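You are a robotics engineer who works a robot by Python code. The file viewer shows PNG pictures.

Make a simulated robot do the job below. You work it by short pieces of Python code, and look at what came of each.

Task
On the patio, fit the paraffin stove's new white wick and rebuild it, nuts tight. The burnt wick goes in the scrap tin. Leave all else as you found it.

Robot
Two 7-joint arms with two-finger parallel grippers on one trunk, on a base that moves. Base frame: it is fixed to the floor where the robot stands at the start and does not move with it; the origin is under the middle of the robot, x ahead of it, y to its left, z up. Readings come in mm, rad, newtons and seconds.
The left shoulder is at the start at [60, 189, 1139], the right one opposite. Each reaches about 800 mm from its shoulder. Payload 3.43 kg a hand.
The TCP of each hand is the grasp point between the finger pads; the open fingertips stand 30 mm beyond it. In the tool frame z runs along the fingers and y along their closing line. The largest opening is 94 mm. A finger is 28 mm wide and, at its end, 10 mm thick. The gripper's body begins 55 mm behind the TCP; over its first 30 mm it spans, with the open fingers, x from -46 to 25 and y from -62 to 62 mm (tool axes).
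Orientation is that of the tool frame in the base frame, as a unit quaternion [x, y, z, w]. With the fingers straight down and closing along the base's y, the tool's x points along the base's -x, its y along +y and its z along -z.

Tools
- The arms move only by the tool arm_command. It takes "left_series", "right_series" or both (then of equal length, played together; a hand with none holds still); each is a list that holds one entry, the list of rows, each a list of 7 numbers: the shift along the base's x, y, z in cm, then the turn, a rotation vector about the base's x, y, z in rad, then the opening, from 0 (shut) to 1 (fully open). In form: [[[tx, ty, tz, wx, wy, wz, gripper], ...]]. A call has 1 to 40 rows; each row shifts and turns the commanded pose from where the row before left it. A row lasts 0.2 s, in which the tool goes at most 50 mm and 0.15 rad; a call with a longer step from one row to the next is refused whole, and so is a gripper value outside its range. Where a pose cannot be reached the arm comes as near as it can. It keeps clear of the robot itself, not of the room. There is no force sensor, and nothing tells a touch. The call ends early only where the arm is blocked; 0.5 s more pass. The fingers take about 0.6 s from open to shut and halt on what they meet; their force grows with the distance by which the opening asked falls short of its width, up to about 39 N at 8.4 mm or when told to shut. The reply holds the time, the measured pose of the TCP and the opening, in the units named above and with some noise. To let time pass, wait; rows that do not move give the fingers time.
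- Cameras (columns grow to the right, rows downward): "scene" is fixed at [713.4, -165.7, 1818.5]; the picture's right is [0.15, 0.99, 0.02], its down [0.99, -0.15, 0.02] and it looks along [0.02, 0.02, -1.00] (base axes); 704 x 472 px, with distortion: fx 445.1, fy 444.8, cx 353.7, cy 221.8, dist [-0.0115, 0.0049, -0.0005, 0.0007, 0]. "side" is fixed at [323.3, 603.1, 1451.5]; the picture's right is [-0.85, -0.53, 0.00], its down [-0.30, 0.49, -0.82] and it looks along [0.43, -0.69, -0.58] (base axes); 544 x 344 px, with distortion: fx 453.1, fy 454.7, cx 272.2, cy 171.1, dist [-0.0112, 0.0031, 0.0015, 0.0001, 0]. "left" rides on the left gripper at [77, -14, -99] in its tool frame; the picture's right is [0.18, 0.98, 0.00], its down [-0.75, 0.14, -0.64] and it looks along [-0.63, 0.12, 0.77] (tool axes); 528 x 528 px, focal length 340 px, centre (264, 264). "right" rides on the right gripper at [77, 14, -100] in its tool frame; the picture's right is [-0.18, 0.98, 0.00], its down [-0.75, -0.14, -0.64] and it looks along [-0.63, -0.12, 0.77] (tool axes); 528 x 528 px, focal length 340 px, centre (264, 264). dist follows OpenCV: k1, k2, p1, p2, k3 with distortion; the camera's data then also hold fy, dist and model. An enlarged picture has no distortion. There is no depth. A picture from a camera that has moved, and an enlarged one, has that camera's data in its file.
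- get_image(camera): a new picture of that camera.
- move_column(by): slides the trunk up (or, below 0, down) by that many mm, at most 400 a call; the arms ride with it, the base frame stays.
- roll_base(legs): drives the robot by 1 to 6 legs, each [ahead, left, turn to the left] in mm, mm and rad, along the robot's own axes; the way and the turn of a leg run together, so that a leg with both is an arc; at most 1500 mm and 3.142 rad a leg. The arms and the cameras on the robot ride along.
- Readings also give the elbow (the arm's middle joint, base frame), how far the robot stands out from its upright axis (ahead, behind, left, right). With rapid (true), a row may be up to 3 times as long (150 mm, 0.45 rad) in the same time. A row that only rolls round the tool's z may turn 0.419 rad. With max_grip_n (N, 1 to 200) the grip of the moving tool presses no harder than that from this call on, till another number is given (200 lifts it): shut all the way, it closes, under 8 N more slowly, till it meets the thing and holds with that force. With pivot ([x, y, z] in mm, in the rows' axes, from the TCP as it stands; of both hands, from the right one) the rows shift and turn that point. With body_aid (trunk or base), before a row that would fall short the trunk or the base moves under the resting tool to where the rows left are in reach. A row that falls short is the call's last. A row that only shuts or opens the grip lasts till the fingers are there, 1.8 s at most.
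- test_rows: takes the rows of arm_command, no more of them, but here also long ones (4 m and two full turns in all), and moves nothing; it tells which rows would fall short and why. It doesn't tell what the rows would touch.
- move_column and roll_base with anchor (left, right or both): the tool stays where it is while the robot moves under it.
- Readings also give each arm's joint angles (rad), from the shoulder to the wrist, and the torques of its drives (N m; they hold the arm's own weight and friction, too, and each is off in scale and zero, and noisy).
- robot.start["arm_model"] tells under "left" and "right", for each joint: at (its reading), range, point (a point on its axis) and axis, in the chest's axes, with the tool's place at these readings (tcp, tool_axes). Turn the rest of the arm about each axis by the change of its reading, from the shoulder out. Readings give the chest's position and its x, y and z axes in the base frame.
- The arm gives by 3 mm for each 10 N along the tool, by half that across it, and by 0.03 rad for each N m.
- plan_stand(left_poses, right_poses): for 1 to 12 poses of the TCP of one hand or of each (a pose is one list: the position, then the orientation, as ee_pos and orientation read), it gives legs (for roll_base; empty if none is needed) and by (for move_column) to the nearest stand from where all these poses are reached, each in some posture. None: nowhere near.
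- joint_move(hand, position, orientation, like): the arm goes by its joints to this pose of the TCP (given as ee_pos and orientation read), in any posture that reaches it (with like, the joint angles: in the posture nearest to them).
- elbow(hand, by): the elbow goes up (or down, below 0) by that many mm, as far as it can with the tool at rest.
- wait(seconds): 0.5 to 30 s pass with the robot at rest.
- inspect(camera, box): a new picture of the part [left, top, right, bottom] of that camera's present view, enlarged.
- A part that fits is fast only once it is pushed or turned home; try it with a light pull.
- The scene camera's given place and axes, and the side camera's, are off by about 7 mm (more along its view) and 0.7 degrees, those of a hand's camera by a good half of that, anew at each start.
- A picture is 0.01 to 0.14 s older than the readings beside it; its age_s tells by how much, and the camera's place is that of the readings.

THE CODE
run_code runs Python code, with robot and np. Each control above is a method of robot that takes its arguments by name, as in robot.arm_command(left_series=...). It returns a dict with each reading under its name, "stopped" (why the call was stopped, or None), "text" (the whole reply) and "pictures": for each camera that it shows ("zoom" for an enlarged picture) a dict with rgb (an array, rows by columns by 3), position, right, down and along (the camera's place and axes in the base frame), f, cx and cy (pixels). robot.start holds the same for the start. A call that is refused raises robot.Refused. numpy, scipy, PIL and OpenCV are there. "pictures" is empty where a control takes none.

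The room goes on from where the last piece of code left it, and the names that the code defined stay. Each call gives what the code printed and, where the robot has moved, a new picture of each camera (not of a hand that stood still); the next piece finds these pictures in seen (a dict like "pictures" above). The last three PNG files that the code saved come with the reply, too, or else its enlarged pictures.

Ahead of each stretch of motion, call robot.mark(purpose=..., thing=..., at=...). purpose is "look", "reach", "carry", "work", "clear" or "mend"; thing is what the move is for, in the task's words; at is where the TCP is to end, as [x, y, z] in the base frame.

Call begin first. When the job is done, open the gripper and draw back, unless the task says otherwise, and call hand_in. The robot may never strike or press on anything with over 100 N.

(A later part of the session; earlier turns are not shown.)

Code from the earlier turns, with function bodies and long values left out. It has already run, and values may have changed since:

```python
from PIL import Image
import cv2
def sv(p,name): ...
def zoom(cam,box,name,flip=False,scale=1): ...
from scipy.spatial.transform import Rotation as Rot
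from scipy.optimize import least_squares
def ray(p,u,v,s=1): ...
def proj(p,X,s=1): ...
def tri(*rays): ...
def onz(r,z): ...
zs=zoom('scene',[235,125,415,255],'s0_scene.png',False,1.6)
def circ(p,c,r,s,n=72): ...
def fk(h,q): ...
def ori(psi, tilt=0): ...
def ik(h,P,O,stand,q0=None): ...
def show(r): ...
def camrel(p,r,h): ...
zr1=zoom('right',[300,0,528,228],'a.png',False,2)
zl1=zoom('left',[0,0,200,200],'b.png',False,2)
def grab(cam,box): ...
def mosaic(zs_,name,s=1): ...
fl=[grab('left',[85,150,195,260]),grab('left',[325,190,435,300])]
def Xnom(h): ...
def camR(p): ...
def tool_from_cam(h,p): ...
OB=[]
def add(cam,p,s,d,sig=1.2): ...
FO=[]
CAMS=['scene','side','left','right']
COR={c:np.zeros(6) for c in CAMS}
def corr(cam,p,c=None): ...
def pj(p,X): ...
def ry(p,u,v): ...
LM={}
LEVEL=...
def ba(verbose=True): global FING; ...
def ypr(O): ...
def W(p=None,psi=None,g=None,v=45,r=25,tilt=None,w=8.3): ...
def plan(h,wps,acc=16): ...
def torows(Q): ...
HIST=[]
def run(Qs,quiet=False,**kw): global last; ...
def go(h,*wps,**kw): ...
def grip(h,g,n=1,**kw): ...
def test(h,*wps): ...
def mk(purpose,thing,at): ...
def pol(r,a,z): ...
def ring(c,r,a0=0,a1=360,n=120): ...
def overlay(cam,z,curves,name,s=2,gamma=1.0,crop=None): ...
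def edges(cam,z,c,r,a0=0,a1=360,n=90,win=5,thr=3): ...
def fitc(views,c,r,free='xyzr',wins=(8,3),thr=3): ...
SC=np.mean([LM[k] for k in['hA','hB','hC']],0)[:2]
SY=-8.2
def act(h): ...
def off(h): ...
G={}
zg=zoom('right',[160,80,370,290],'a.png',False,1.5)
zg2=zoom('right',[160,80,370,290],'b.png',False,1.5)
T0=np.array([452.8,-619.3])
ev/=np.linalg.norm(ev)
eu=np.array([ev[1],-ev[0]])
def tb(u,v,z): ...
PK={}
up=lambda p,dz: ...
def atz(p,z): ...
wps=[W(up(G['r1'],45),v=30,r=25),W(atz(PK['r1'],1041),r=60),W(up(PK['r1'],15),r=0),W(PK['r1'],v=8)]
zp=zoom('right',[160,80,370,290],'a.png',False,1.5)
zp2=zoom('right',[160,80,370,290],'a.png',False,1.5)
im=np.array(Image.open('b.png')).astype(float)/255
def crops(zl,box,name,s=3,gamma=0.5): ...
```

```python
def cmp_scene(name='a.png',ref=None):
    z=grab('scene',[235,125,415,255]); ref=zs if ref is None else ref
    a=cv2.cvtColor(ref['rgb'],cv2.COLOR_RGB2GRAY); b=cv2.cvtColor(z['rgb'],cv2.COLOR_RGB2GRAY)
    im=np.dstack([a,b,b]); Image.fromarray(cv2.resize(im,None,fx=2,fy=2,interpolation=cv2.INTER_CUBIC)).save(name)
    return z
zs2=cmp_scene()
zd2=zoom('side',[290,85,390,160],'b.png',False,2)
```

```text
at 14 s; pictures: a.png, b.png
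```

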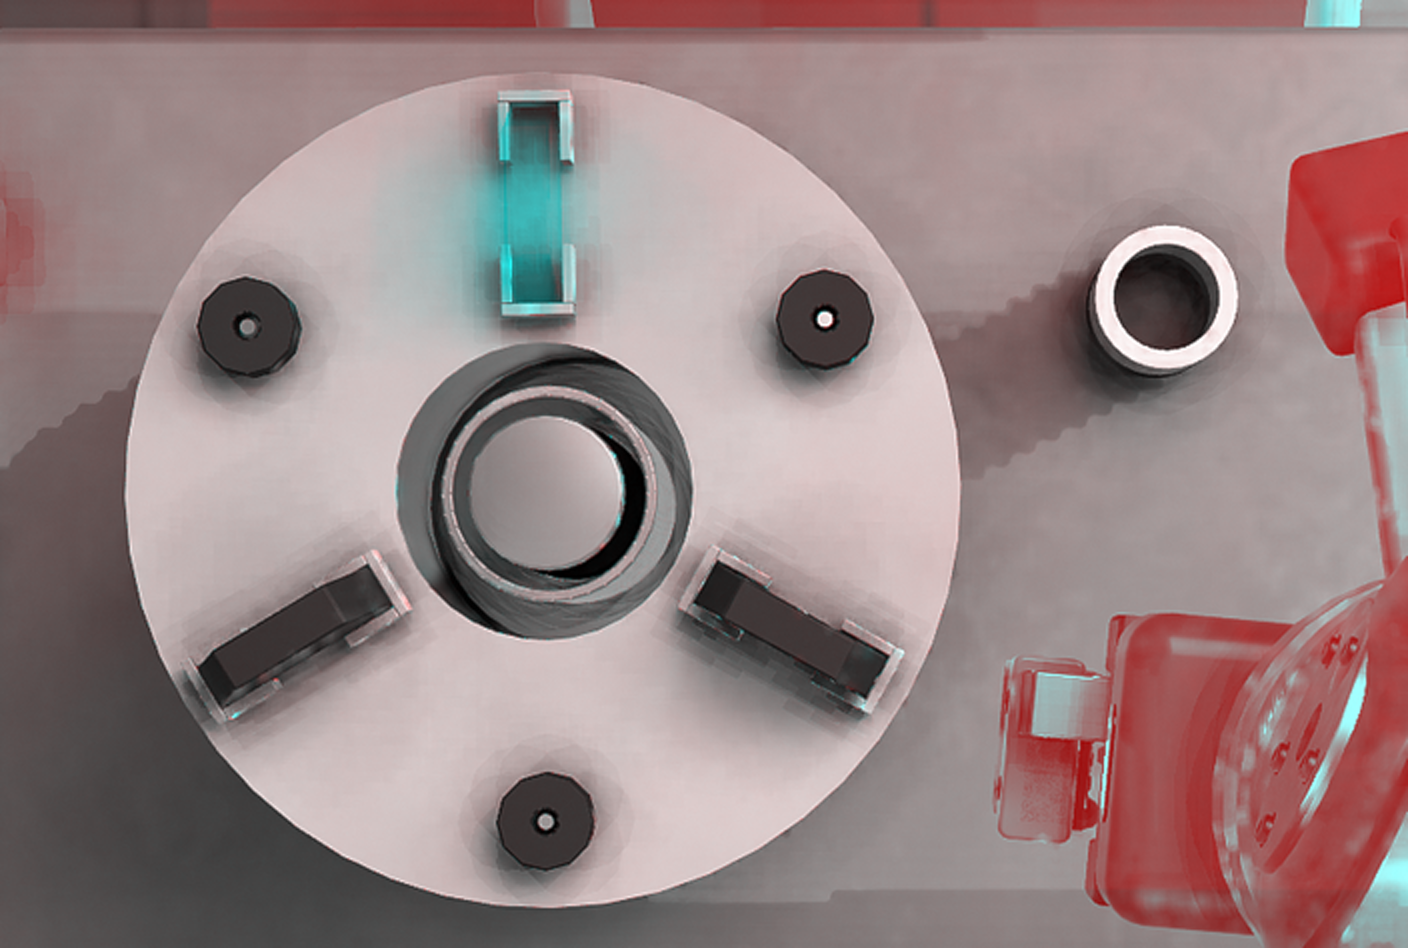

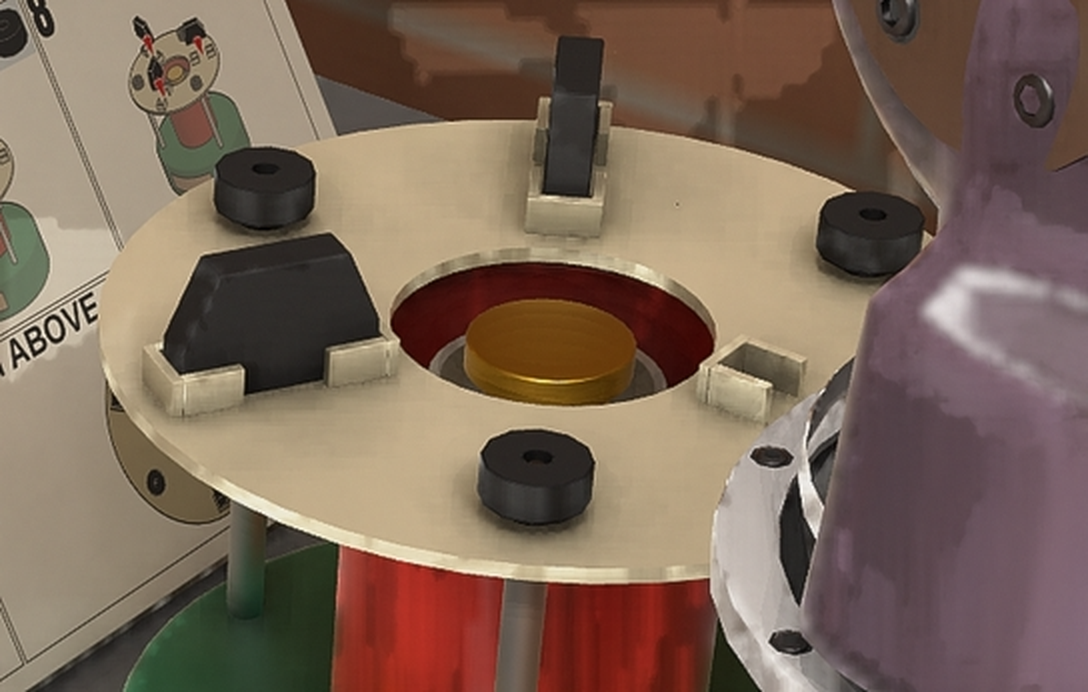

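```python
def OFFm(h,n=100):
    v=[]
    for x in [x for x in HIST if x[0]==h][-n:]:
        v.append(tool_from_cam(h,x[3])[0]-x[1]['p']); v.append(np.array(x[2][h+'_ee_pos'])-x[1]['p'])
    return np.mean(v,0)
print(OFFm('right'))
P,O=tool_from_cam('left',fl[1]); o,d=ry(corr('left',fl[1]),461/1.4,365/1.4); o=O.T@(o-P); d=O.T@d; print('rail tip',o+d*(12.5-o[0])/d[0])
OFF={'right':OFFm('right')}
G['r2']=pol(75.5,SY-60,996.5)-OFF['right']
wps=[W(atz(PK['r1'],1035),psi=-20,r=70),W(atz(G['r2'],1035),psi=SY-60,r=25),W(G['r2'],v=20)]
print(test('right',*wps))
mk('reach','pan rest (far right)',G['r2'])
go('right',*wps)
zg=zoom('right',[160,80,370,290],'a.png',False,1.5)
def toolpt(h,z,X):
    P,O=tool_from_cam(h,z); return P+np.atleast_2d(X)@O.T
def toolov(h,z,curves,name,**k): return overlay(h,z,[toolpt(h,z,c) for c in curves],name,**k)
toolov('right',zg,[[[sx*16.5,sy*5.6,15.3] for sx in(1,-1) for sy in (1,-1)]],'a.png',gamma=0.6)
```

```text
[ 0.55 -0.28 -1.6 ]
rail tip [12.5  47.05  4.74]
every row is in reach
right cmd [ 695.96 -317.    998.1 ] -68.2 | cam-cmd [ 1.6  -1.79 -2.4 ] [-67.76  -0.01  -0.17] | read-cmd [ 0.94  0.3  -2.8 ] w 37.2 
    q [-0.06  0.61  0.42  1.75 -0.    0.37  1.  ] tq [  0.3  -11.9   -7.68  -2.46   0.06  -0.05   0.  ] chest z 1258.8 t 16.9 rows 14
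at 17 s; pictures: scene, right, side, a.png
```

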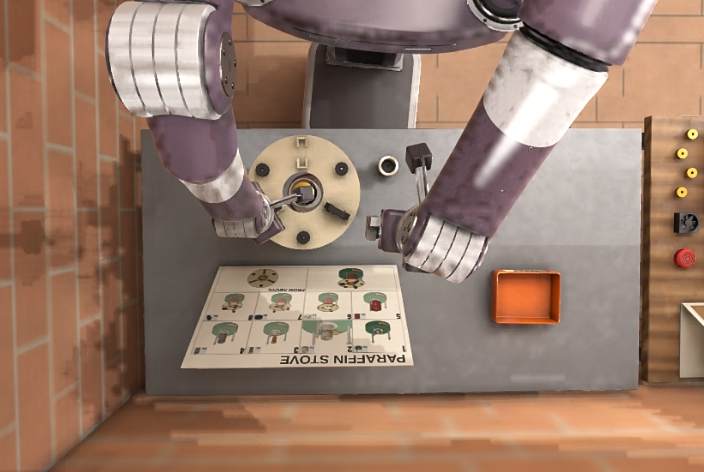

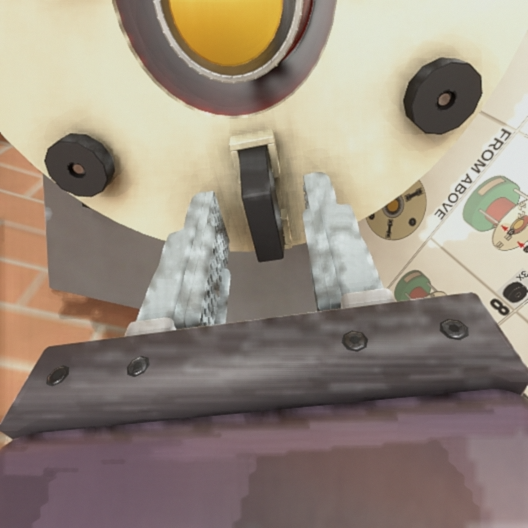

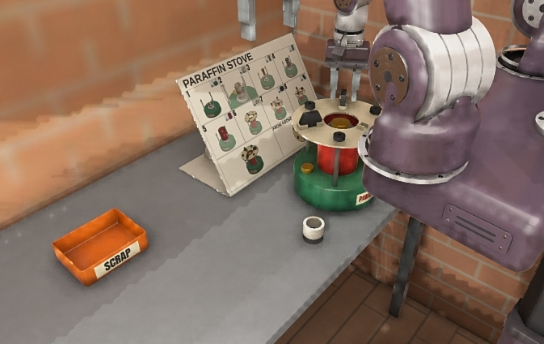

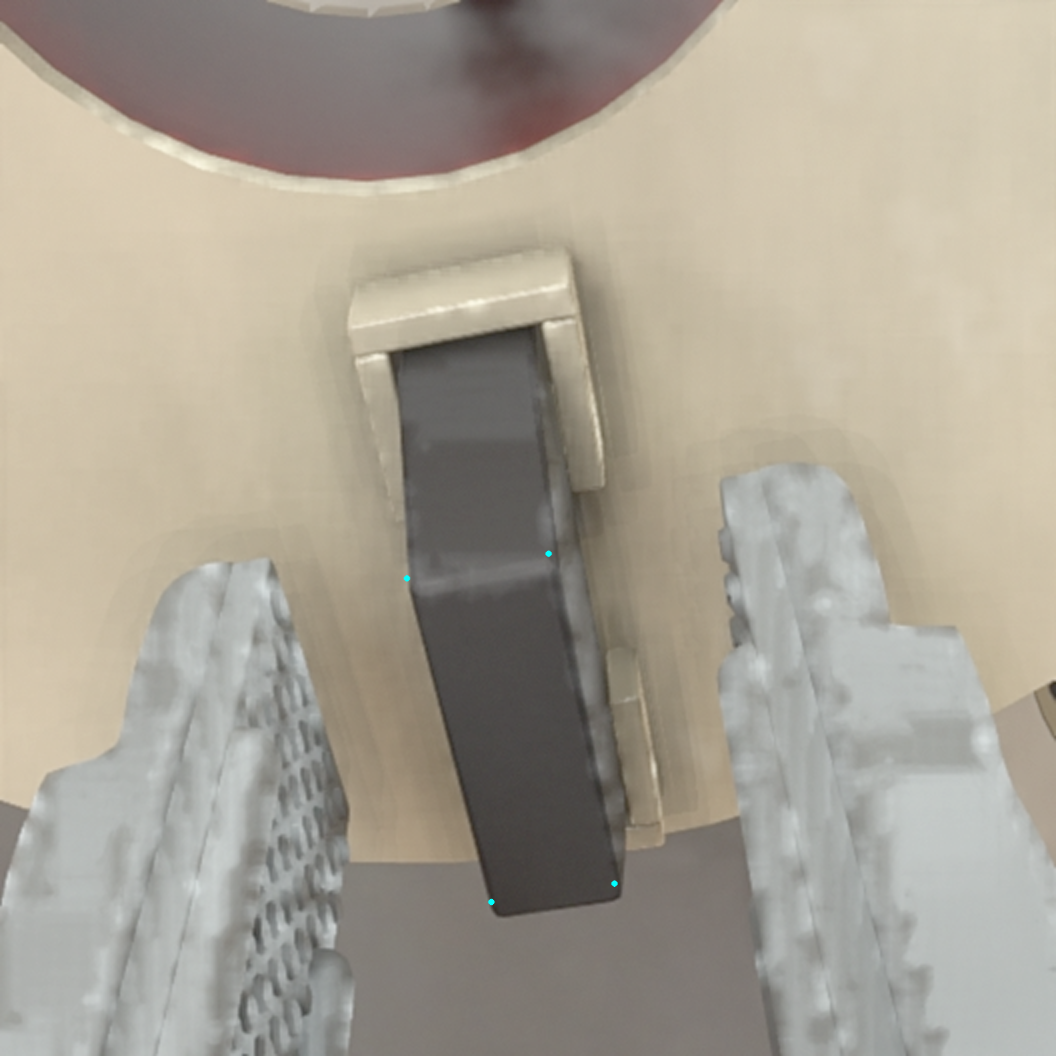

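```python
zA=grab('right',[30,115,130,215]); zC=grab('right',[390,45,490,145]); zM=grab('right',[100,0,350,250])
mosaic([zA,zC,zM],'a.png',1.2)
grip('right',0)
zg=grab('right',[160,80,370,290])
mk('carry','pan rest (far right)',up(G['r2'],25))
go('right',W(up(G['r2'],25),v=6))
zg2=grab('right',[160,80,370,290])
crops([zg,zg2],(150,100,360,480),'b.png',3,0.6)
```

```text
right cmd [ 695.96 -317.    998.1 ] -68.2 | cam-cmd [ 0.69 -0.2  -2.76] [-68.06   0.12  -0.22] | read-cmd [ 0.44  0.7  -1.8 ] w 11.3 
    q [-0.06  0.6   0.42  1.75 -0.    0.37  1.  ] tq [ -0.09 -11.67  -7.8   -2.85   0.07   0.08  -0.04] chest z 1258.8 t 17.5 rows 1
right cmd [ 695.96 -317.   1023.1 ] -68.2 | cam-cmd [ 1.82 -2.2  -1.02] [-67.97   0.03  -0.22] | read-cmd [ 1.04 -0.8  -2.  ] w 11.3 
    q [-0.06  0.55  0.4   1.77  0.    0.43  1.  ] tq [  0.12 -11.03  -8.33  -3.36  -0.01   0.11   0.04] chest z 1258.8 t 18.8 rows 5
at 19 s; pictures: scene, right, side, a.png, b.png
```

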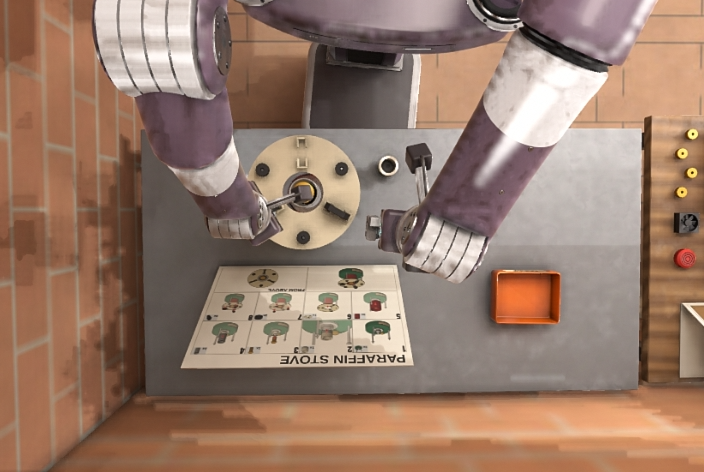

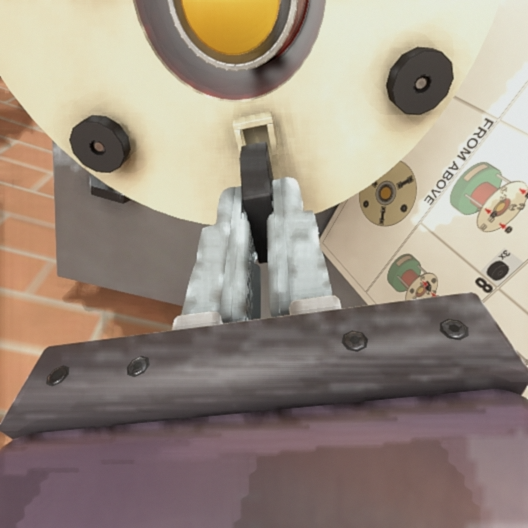

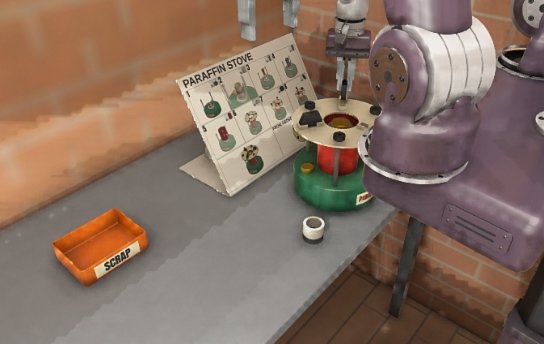

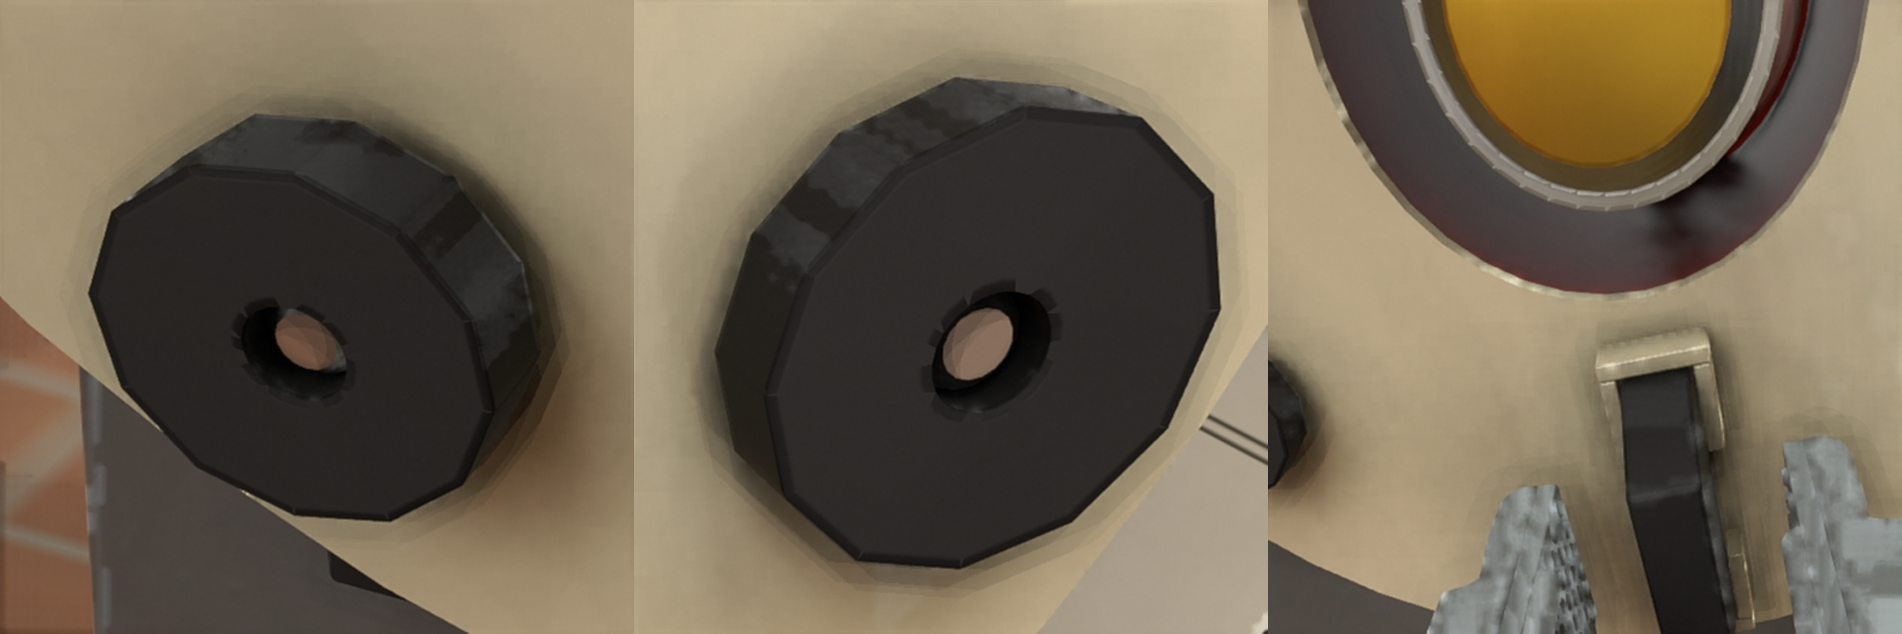

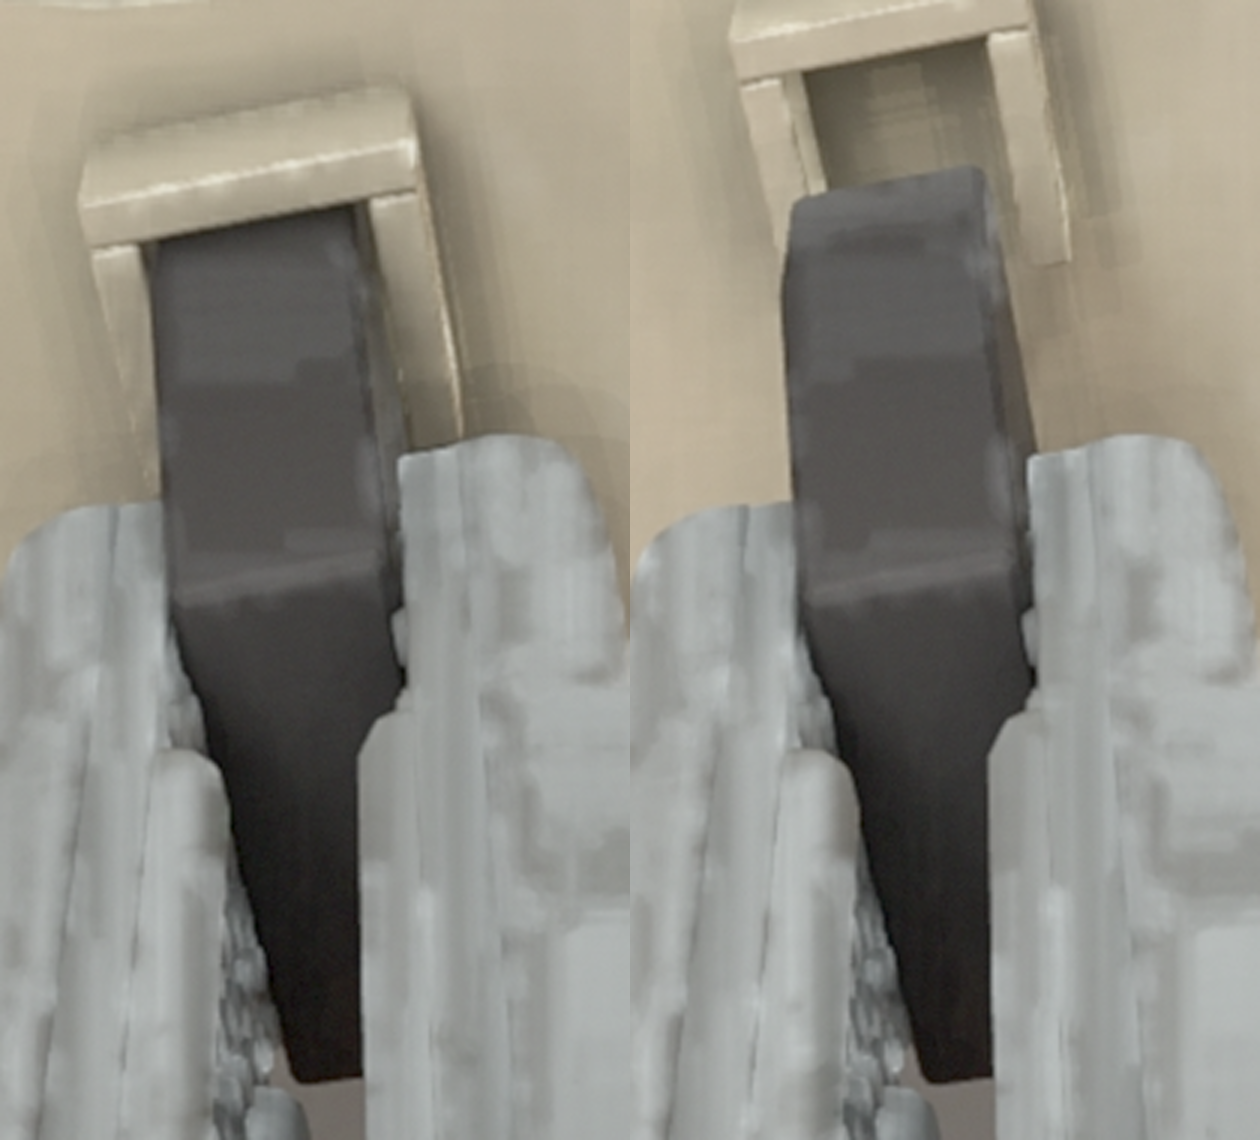

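```python
PK['r2']=tb(150,185,G['r2'][2]-187.3)
wps=[W(up(G['r2'],45),v=30,r=15),W(atz(PK['r2'],1040),psi=-20,r=50),W(up(PK['r2'],20),psi=SY,r=0),W(up(PK['r2'],4),v=10)]
mk('carry','pan rest (far right)',PK['r2'])
go('right',*wps)
zp=grab('right',[160,80,370,290])
crops([zg2,zp],(150,100,360,480),'b.png',3,0.6)
```

```text
right cmd [ 629.03 -459.09  814.8 ] -8.2 | cam-cmd [ 1.38 -0.54 -2.2 ] [-8.32 -0.06 -0.16] | read-cmd [ 0.37 -1.31 -2.3 ] w 11.3 
    q [ 0.37  1.12  0.51  1.38 -0.02  0.12 -0.45] tq [  0.36 -13.75  -6.91  -1.09  -0.05   0.     0.09] chest z 1258.8 t 22.2 rows 15
at 22 s; pictures: scene, right, side, b.png
```

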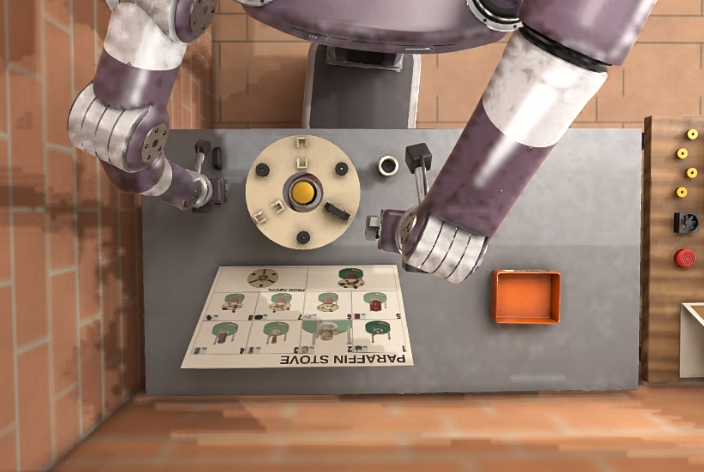

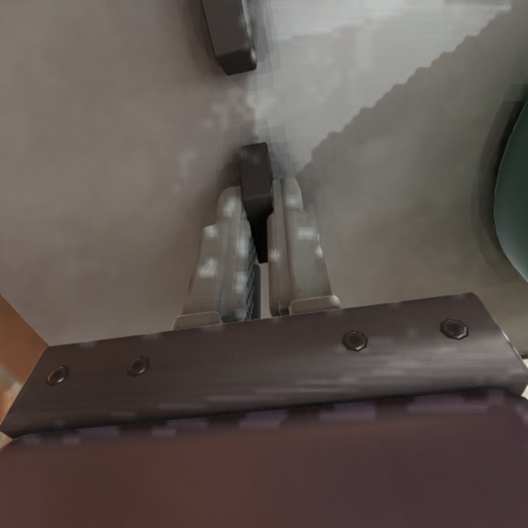

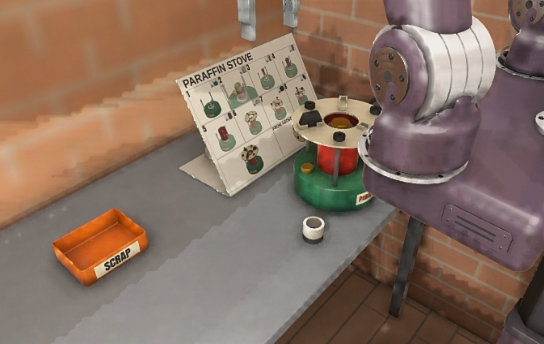

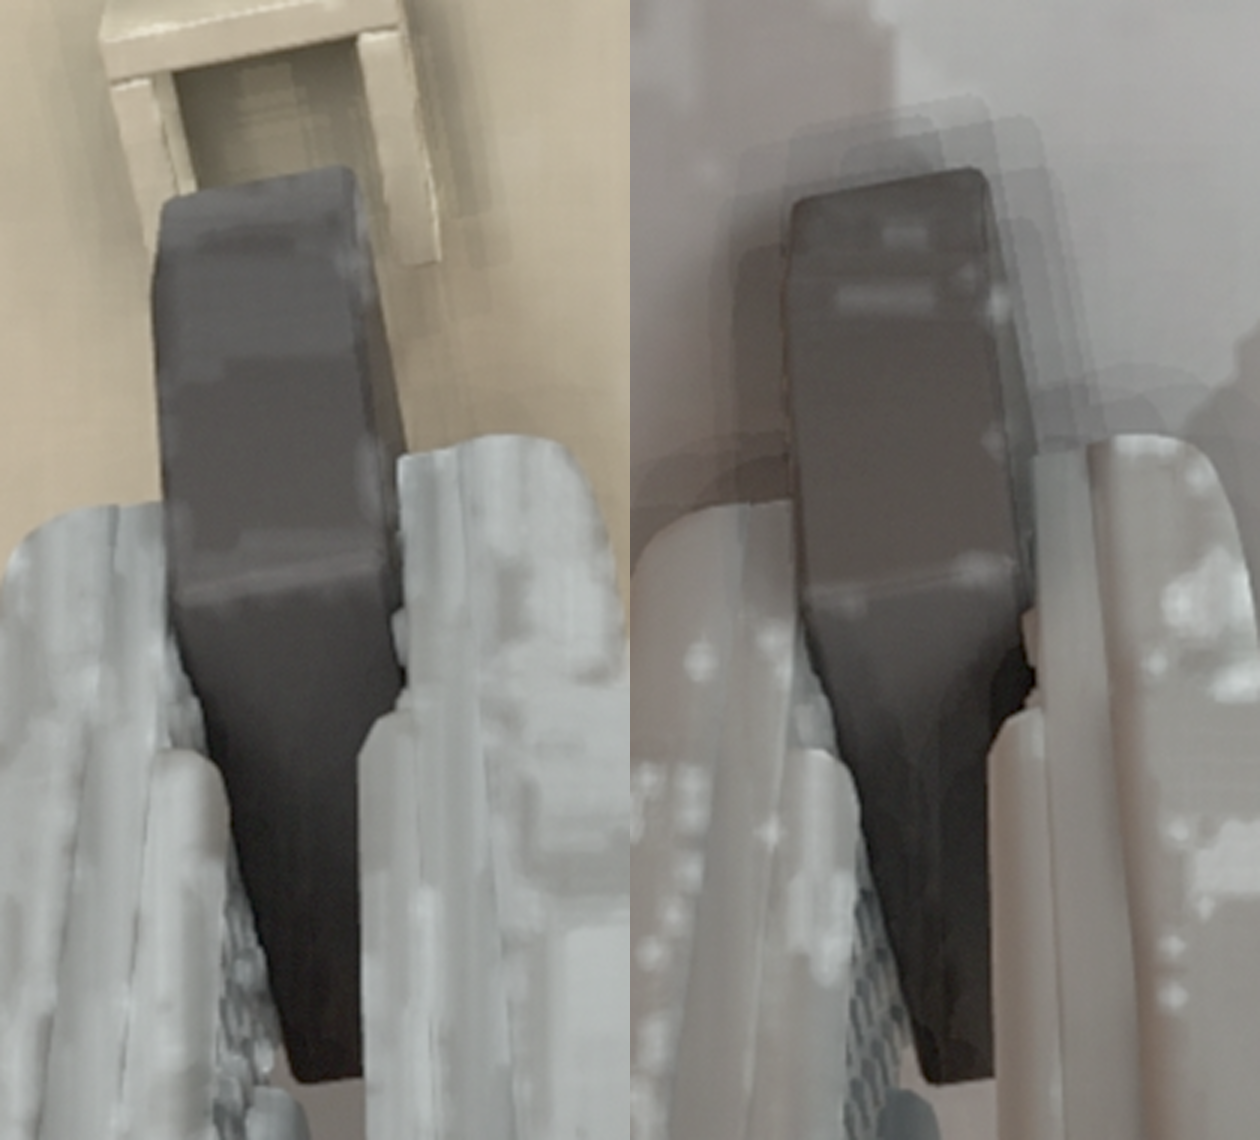

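```python
go('right',W(PK['r2'],v=4))
mk('clear','pan rest (far right)',PK['r2'])
grip('right',0.4)
zp2=grab('right',[160,80,370,290])
crops([zp,zp2],(150,100,360,480),'b.png',2,0.6)
OFF['left']=np.array([0.5,0,-1.0])
G['r3']=pol(75.5,SY+60,996.5)-OFF['left']
wps=[W(up(G['r3'],60),psi=SY-120,g=0.45,r=20),W(up(G['r3'],32))]
print(test('left',*wps))
mk('reach','pan rest (far left)',G['r3'])
go('left',*wps)
zl3=zoom('left',[130,30,410,310],'a.png',False,2)
```

```text
right cmd [ 629.03 -459.09  810.8 ] -8.2 | cam-cmd [-0.11 -0.16 -1.48] [-8.17 -0.02 -0.11] | read-cmd [-0.53 -0.21 -3.1 ] w 11.3 
    q [ 0.37  1.13  0.51  1.37 -0.02  0.12 -0.45] tq [  0.36 -13.85  -7.    -1.6   -0.09   0.     0.07] chest z 1258.8 t 22.9 rows 2
right cmd [ 629.03 -459.09  810.8 ] -8.2 | cam-cmd [ 0.44 -0.27 -2.25] [-8.17  0.14 -0.1 ] | read-cmd [ 0.97  0.09 -2.8 ] w 37.2 
    q [ 0.37  1.14  0.51  1.37 -0.02  0.12 -0.45] tq [  0.13 -12.72  -6.69  -1.24   0.01   0.02  -0.03] chest z 1258.8 t 23.6 rows 1
every row is in reach
left cmd [ 714.67 -187.85 1029.5 ] -128.2 | cam-cmd [-0.24 -0.35 -1.76] [-128.1    -0.1    -0.07] | read-cmd [-1.57  0.25 -2.  ] w 42.7 
    q [-0.56  0.72  0.21  1.67  0.01  0.55 -1.44] tq [  0.13 -15.25  -7.77  -3.48   0.13  -0.02   0.02] chest z 1258.8 t 28.4 rows 17
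at 28 s; pictures: scene, right, left, side, b.png, a.png
```

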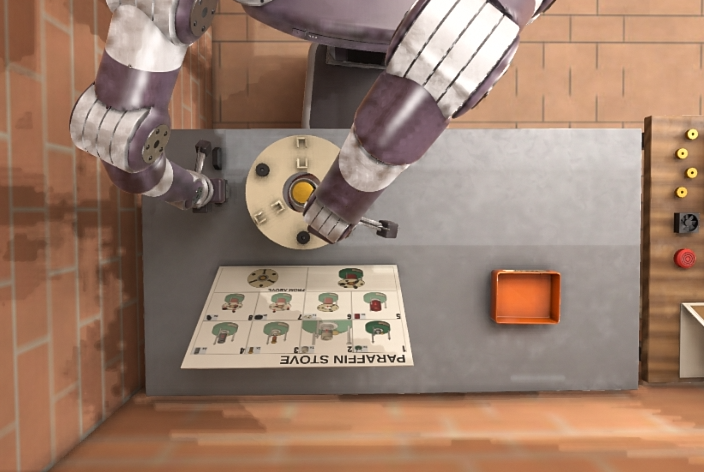

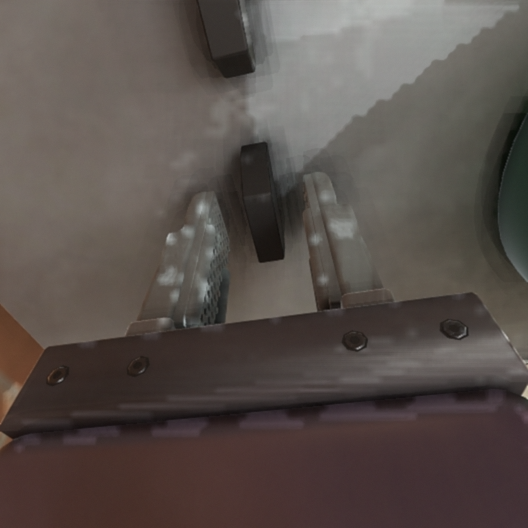

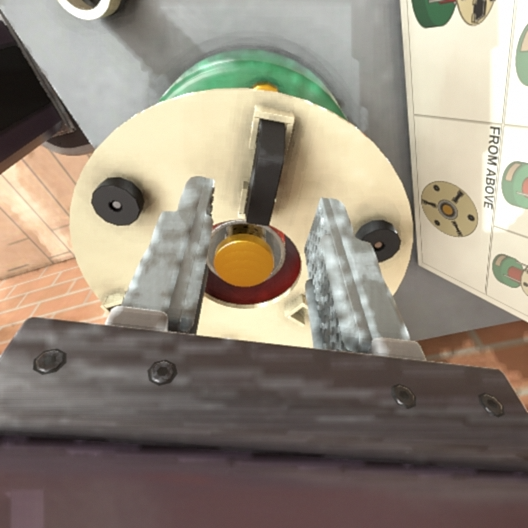

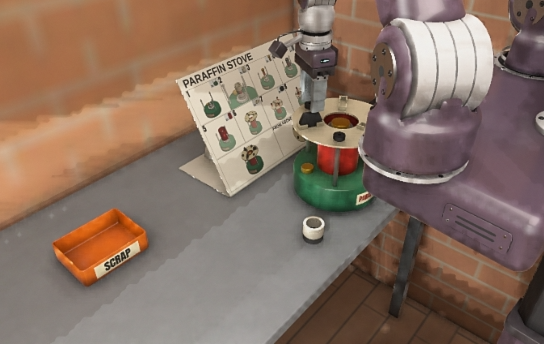

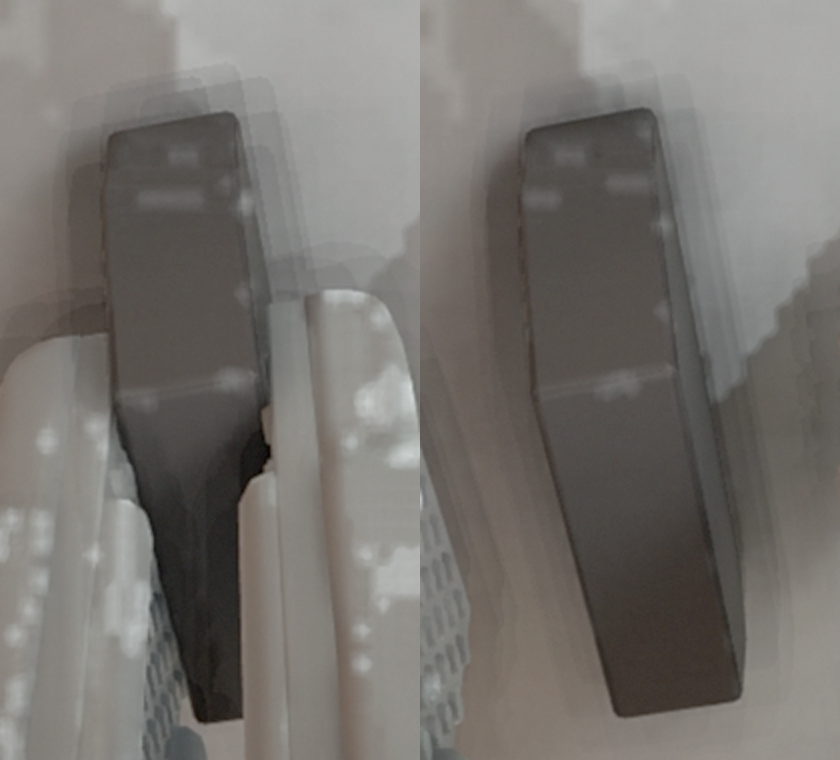

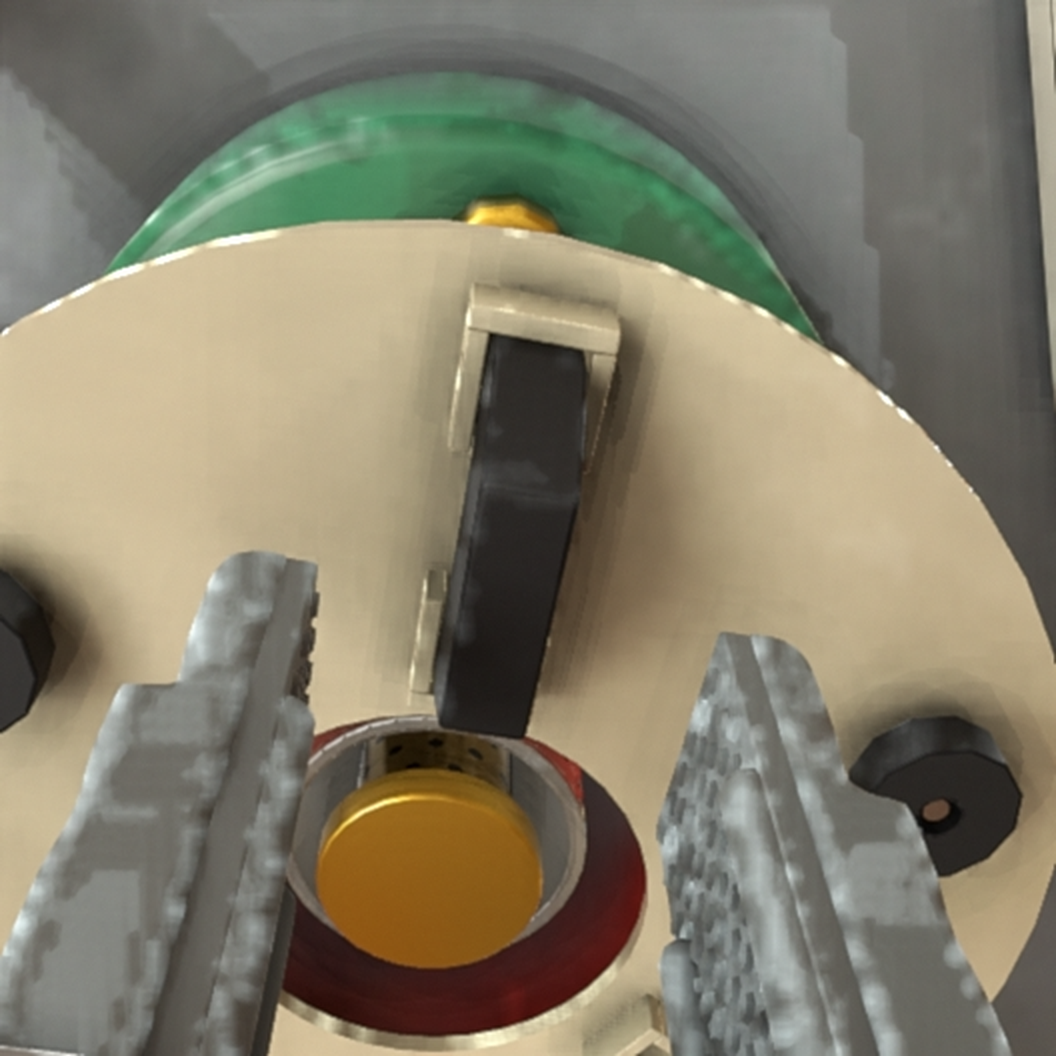

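```python
zB=zoom('left',[70,150,170,250],'a.png',False,1.5)
add('right',zA,1.2,{'hA':(297,355)},3); add('right',zC,1.2,{'hC':(357.4,352)},3)
add('left',zl3,2,{'cap':(430,881),'hC':(936,817),'r3c':(483,484),'r3a':(526,738),'r3b':(444,728),'r3d':(576,499)},2)
add('left',zl1,2,{'r3d':(810,387),'r3b':(629,183)},4)
add('right',zr1,2,{'r3b':(904,740),'r3d':(1011,798)},3)
LEVEL[LEVEL.index(['r3a','r3c'])]=['r3a','r3b','r3c','r3d']
def key(p): return tuple(np.round(p['position'],1))
SH={}
def corr(cam,p,c=None,sh=None):
    c=COR[cam] if c is None else c
    if sh is None: sh=SH.get(key(p)) if cam in('left','right') else None
    R=camR(p); pos=p['position']
    if sh is not None:
        Rs=Rot.from_rotvec(sh[:3]/1000).as_matrix(); piv=pos+R@[0,0,125.]
        R=Rs@R; pos=piv+Rs@(pos-piv)+sh[3:]
    R2=R@Rot.from_rotvec(c[:3]/1000).as_matrix()
    q=dict(p); q['position']=pos+R@c[3:]; q['right'],q['down'],q['along']=R2.T
    return q
def shot_prior(h,p):
    for x in HIST:
        if x[0]==h and key(x[3])==key(p):
            P,O=tool_from_cam(h,p); dp=np.array(x[2][h+'_ee_pos'])-P
            dr=Rot.from_matrix(Rot.from_quat(x[2][h+'_orientation']).as_matrix()@O.T).as_rotvec()*1000
            return np.r_[dr,dp]/2,np.array([1.1]*3+[.45]*3)
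    return np.zeros(6),np.array([1.5]*3+[.6]*3)
def ba(verbose=True):
    global FING
    names=sorted({o[2] for o in OB})
    for n in names:
        if n not in LM:
            rs=[ry(corr(o[0],o[1]),o[3],o[4]) for o in OB if o[2]==n]
            LM[n]=tri(*rs)[0] if len(rs)>1 else onz(rs[0],775)
    shots={key(o[1]):shot_prior(o[0],o[1]) for o in OB if o[0] in('left','right')}; sk=list(shots)
    nl=27+3*len(names)
    x0=np.r_[np.concatenate([COR[c] for c in CAMS]),[14,47.5,30],np.concatenate([LM[n] for n in names]),np.concatenate([SH.get(k,shots[k][0]) for k in sk])]
    pics={id(o[1]):(o[0],o[1],key(o[1])) for o in OB}
    ft=[tool_from_cam(o[0],o[1]) for o in FO]
    def f(x):
        C={c:x[6*i:6*i+6] for i,c in enumerate(CAMS)}; F=x[24:27]; L=dict(zip(names,x[27:nl].reshape(-1,3))); S=dict(zip(sk,x[nl:].reshape(-1,6)))
        cp={k:corr(c,p,C[c],S.get(kk)) for k,(c,p,kk) in pics.items()}
        res=[]
        for cam,p,n,u,v,sg in OB:
            res+=list((pj(cp[id(p)],L[n])-[u,v])/np.hypot(sg,p['f']*0.0004))
        for (h,p,sx,sy,u,v),(P,O) in zip(FO,ft):
            res+=list((pj(corr(h,p,C[h],np.zeros(6)),P+O@(F*[sx,sy,1]))-[u,v])/3)
        for c in CAMS:
            res+=list(C[c]/([9,9,9,5,5,10] if c in('scene','side') else [5,5,5,3,3,3]))
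        res+=list((F-[14,47.5,30])/[0.7,0.8,0.7])
        for g in LEVEL:
            g=[n for n in g if n in L]
            for n in g[1:]: res.append((L[n][2]-L[g[0]][2])/0.3)
        for n in names: res+=list((L[n]-LM[n])/500)
        for k in sk: res+=list((S[k]-shots[k][0])/shots[k][1])
        return np.array(res)
    s=least_squares(f,x0,loss='soft_l1',f_scale=2,x_scale=1.0,max_nfev=15)
    x=s.x
    for i,c in enumerate(CAMS): COR[c]=x[6*i:6*i+6]
    FING=x[24:27]
    for n,v in zip(names,x[27:nl].reshape(-1,3)): LM[n]=v
    for k,v in zip(sk,x[nl:].reshape(-1,6)): SH[k]=v
    sd=np.sqrt(np.diag(np.linalg.inv(s.jac.T@s.jac)))
    if verbose:
        print('cost',s.cost,'fing',FING)
        for i,c in enumerate(CAMS): print(c,COR[c],sd[6*i:6*i+6])
        for i,n in enumerate(names):
            if n[0] in 'hcrwp': print(n,LM[n],sd[27+3*i:30+3*i])
        for k in sk: print(k,SH[k])
        for i,o in enumerate(OB):
            if np.abs(s.fun[2*i:2*i+2]).max()>2: print('  big',i,o[0],o[2],s.fun[2*i:2*i+2])
        print('finger res',s.fun[2*len(OB):2*len(OB)+2*len(FO)])
ba()
```

```text
cost 50.02335823404747 fing [13.9  47.94 30.02]
scene [-11.06  -3.23   4.48  -4.89   0.25  -3.55] [3.29 2.47 2.08 2.23 2.97 2.42]
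side [-2.16 -5.33  2.34  3.18  1.38 -1.27] [2.94 3.32 2.16 3.45 2.95 3.16]
left [ 8.1   3.93  3.18 -0.32 -1.17  3.64] [2.7  2.18 1.74 0.4  0.6  0.98]
right [ 0.31  1.06  1.98  1.21  1.3  -4.49] [2.44 2.18 1.76 0.41 0.59 1.05]
cap [ 668.62 -246.73  942.04] [0.42 0.46 1.1 ]
hA [ 614.29 -316.17  961.12] [0.45 0.48 1.01]
hB [ 635.44 -165.12  960.99] [0.46 0.49 1.02]
hC [ 755.33 -258.9   961.19] [0.41 0.51 1.03]
r1a [ 575.59 -239.03  980.82] [0.5  0.42 1.21]
r1b [ 577.58 -228.04  980.74] [0.5  0.44 1.23]
r1c [ 610.43 -232.75  980.81] [0.55 0.43 1.22]
r1d [ 609.22 -244.03  980.89] [0.55 0.44 1.22]
r3a [ 709.43 -203.5   980.82] [0.39 0.51 1.05]
r3b [ 701.19 -197.33  980.98] [0.45 0.53 1.08]
r3c [ 721.14 -170.62  980.84] [0.39 0.5  1.08]
r3d [ 729.9  -177.02  980.82] [0.4  0.53 1.08]
wick [630.07 -56.47 798.45] [0.69 0.85 1.43]
(np.float64(675.6), np.float64(-81.2), np.float64(1311.0)) [ 0.79  0.33  0.16 -0.15  0.52 -0.27]
(np.float64(492.6), np.float64(-345.9), np.float64(1290.9)) [-0.44 -0.22  0.1   0.64  0.12  0.25]
(np.float64(356.1), np.float64(55.3), np.float64(1189.9)) [-0.04  0.47 -0.4  -0.2  -0.08 -0.04]
(np.float64(244.1), np.float64(-245.5), np.float64(1170.4)) [-0.14  0.8  -0.09 -0.18 -0.04 -0.36]
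(np.float64(519.6), np.float64(-212.7), np.float64(1133.1)) [-0.11 -1.76  0.1   0.15  0.33  0.56]
(np.float64(680.5), np.float64(-241.6), np.float64(1095.1)) [ 0.64  0.98 -2.18 -0.49  1.22 -0.21]
(np.float64(751.6), np.float64(-117.8), np.float64(1128.1)) [-0.76  0.77  0.45 -0.43 -0.13 -0.03]
  big 8 side cap [-0.06  2.41]
  big 23 scene scB [3.14 0.5 ]
  big 79 right r3b [ 0.18 -7.  ]
finger res [-0.25  0.01 -0.05  0.45 -0.28 -0.76 -0.25  0.33 -0.07  0.52  0.36  0.92 -0.13  0.23  0.13 -2.21]
at 28 s; pictures: a.png
```

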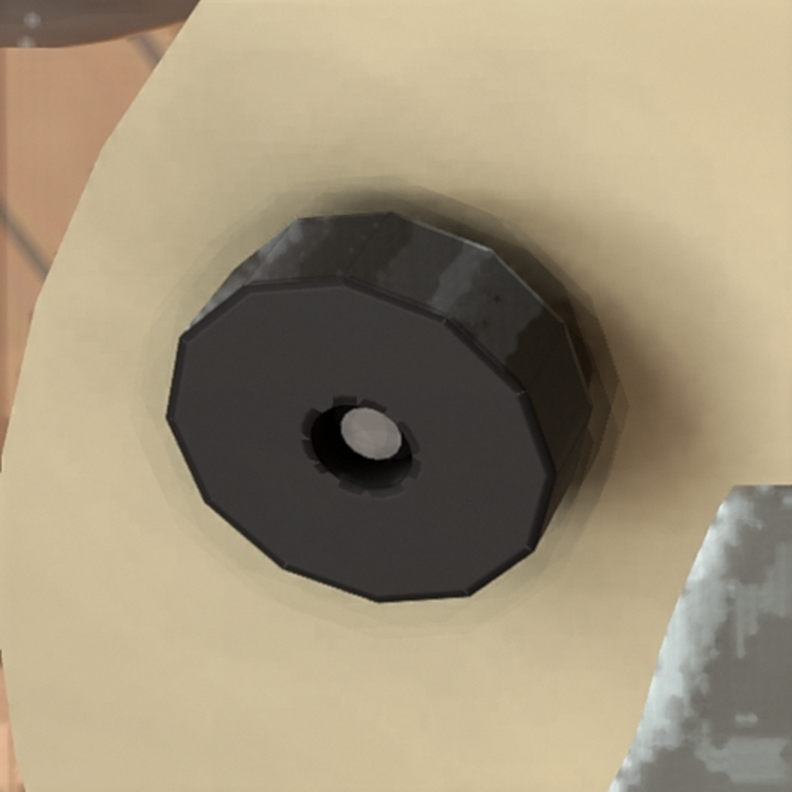

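```python
OB[:]=[o for o in OB if not(o[0]=='right' and o[2]=='r3b')]
add('left',zB,1.5,{'hB':(362,447)},3); ba(False)
SC=np.mean([LM[k] for k in['hA','hB','hC']],0)[:2]
print(SC,[ (np.linalg.norm(LM[k][:2]-SC).round(2),np.degrees(np.arctan2(*(LM[k][:2]-SC)[::-1])).round(2)) for k in ['hA','hB','hC']])
def act(h):
    p=[x for x in HIST if x[0]==h][-1][3]
    return tool_from_cam(h,p)[0]+SH.get(key(p),shot_prior(h,p)[0])[3:]
R3=np.mean([LM['r3'+k] for k in 'abcd'],0); print(R3,off('left'))
G['r3']=np.r_[R3[:2],995.5]-off('left')
go('left',W(G['r3'],g=0.4,v=20))
zg0=grab('left',[160,80,370,290])
grip('left',0)
zg=grab('left',[160,80,370,290])
PK['r3']=tb(255,700,G['r3'][2]-187.5)
mk('carry','pan rest (far left)',PK['r3'])
wps=[W(up(G['r3'],20),v=6,r=0),W(up(G['r3'],42),v=30,r=15),W(atz(PK['r3'],1035),r=70),W(up(PK['r3'],15),r=0),W(PK['r3'],v=6)]
print(test('left',*wps))
go('left',*wps)
zp=grab('left',[160,80,370,290])
crops([zg0,zg,zp],(150,100,380,500),'b.png',2.5,0.6)
```

```text
[ 668.31 -246.78] [(np.float64(87.98), np.float64(-127.9)), (np.float64(87.94), np.float64(111.99)), (np.float64(87.82), np.float64(-7.93))]
[ 715.33 -187.11  980.63] [-0.69 -0.39 -1.81]
left cmd [ 716.02 -186.73  997.31] -128.2 | cam-cmd [-0.35 -1.36 -1.22] [-128.12   -0.07   -0.1 ] | read-cmd [ 0.58 -1.67 -2.11] w 37.7 
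    q [-0.56  0.79  0.23  1.63  0.    0.49 -1.43] tq [ -0.17 -15.57  -7.84  -3.23   0.18   0.12   0.07] chest z 1258.8 t 29.6 rows 3
left cmd [ 716.02 -186.73  997.31] -128.2 | cam-cmd [-0.19 -1.25 -1.42] [-128.1    -0.07   -0.17] | read-cmd [ 0.48 -1.47 -2.21] w 11.4 
    q [-0.56  0.79  0.23  1.63  0.    0.49 -1.43] tq [  0.1  -15.91  -7.94  -3.03   0.08   0.01   0.05] chest z 1258.8 t 30.2 rows 1
every row is in reach
left cmd [810.64  34.14 809.81] -128.2 | cam-cmd [-0.42 -1.33 -2.5 ] [-128.05   -0.05   -0.23] | read-cmd [ 1.06  0.16 -2.11] w 11.4 
    q [ 0.03  1.28  0.3   1.37  0.    0.2  -2.02] tq [  0.15 -17.35  -7.21  -1.52   0.04  -0.09   0.16] chest z 1262.0 t 34.2 rows 18
at 34 s; pictures: scene, left, side, b.png
```

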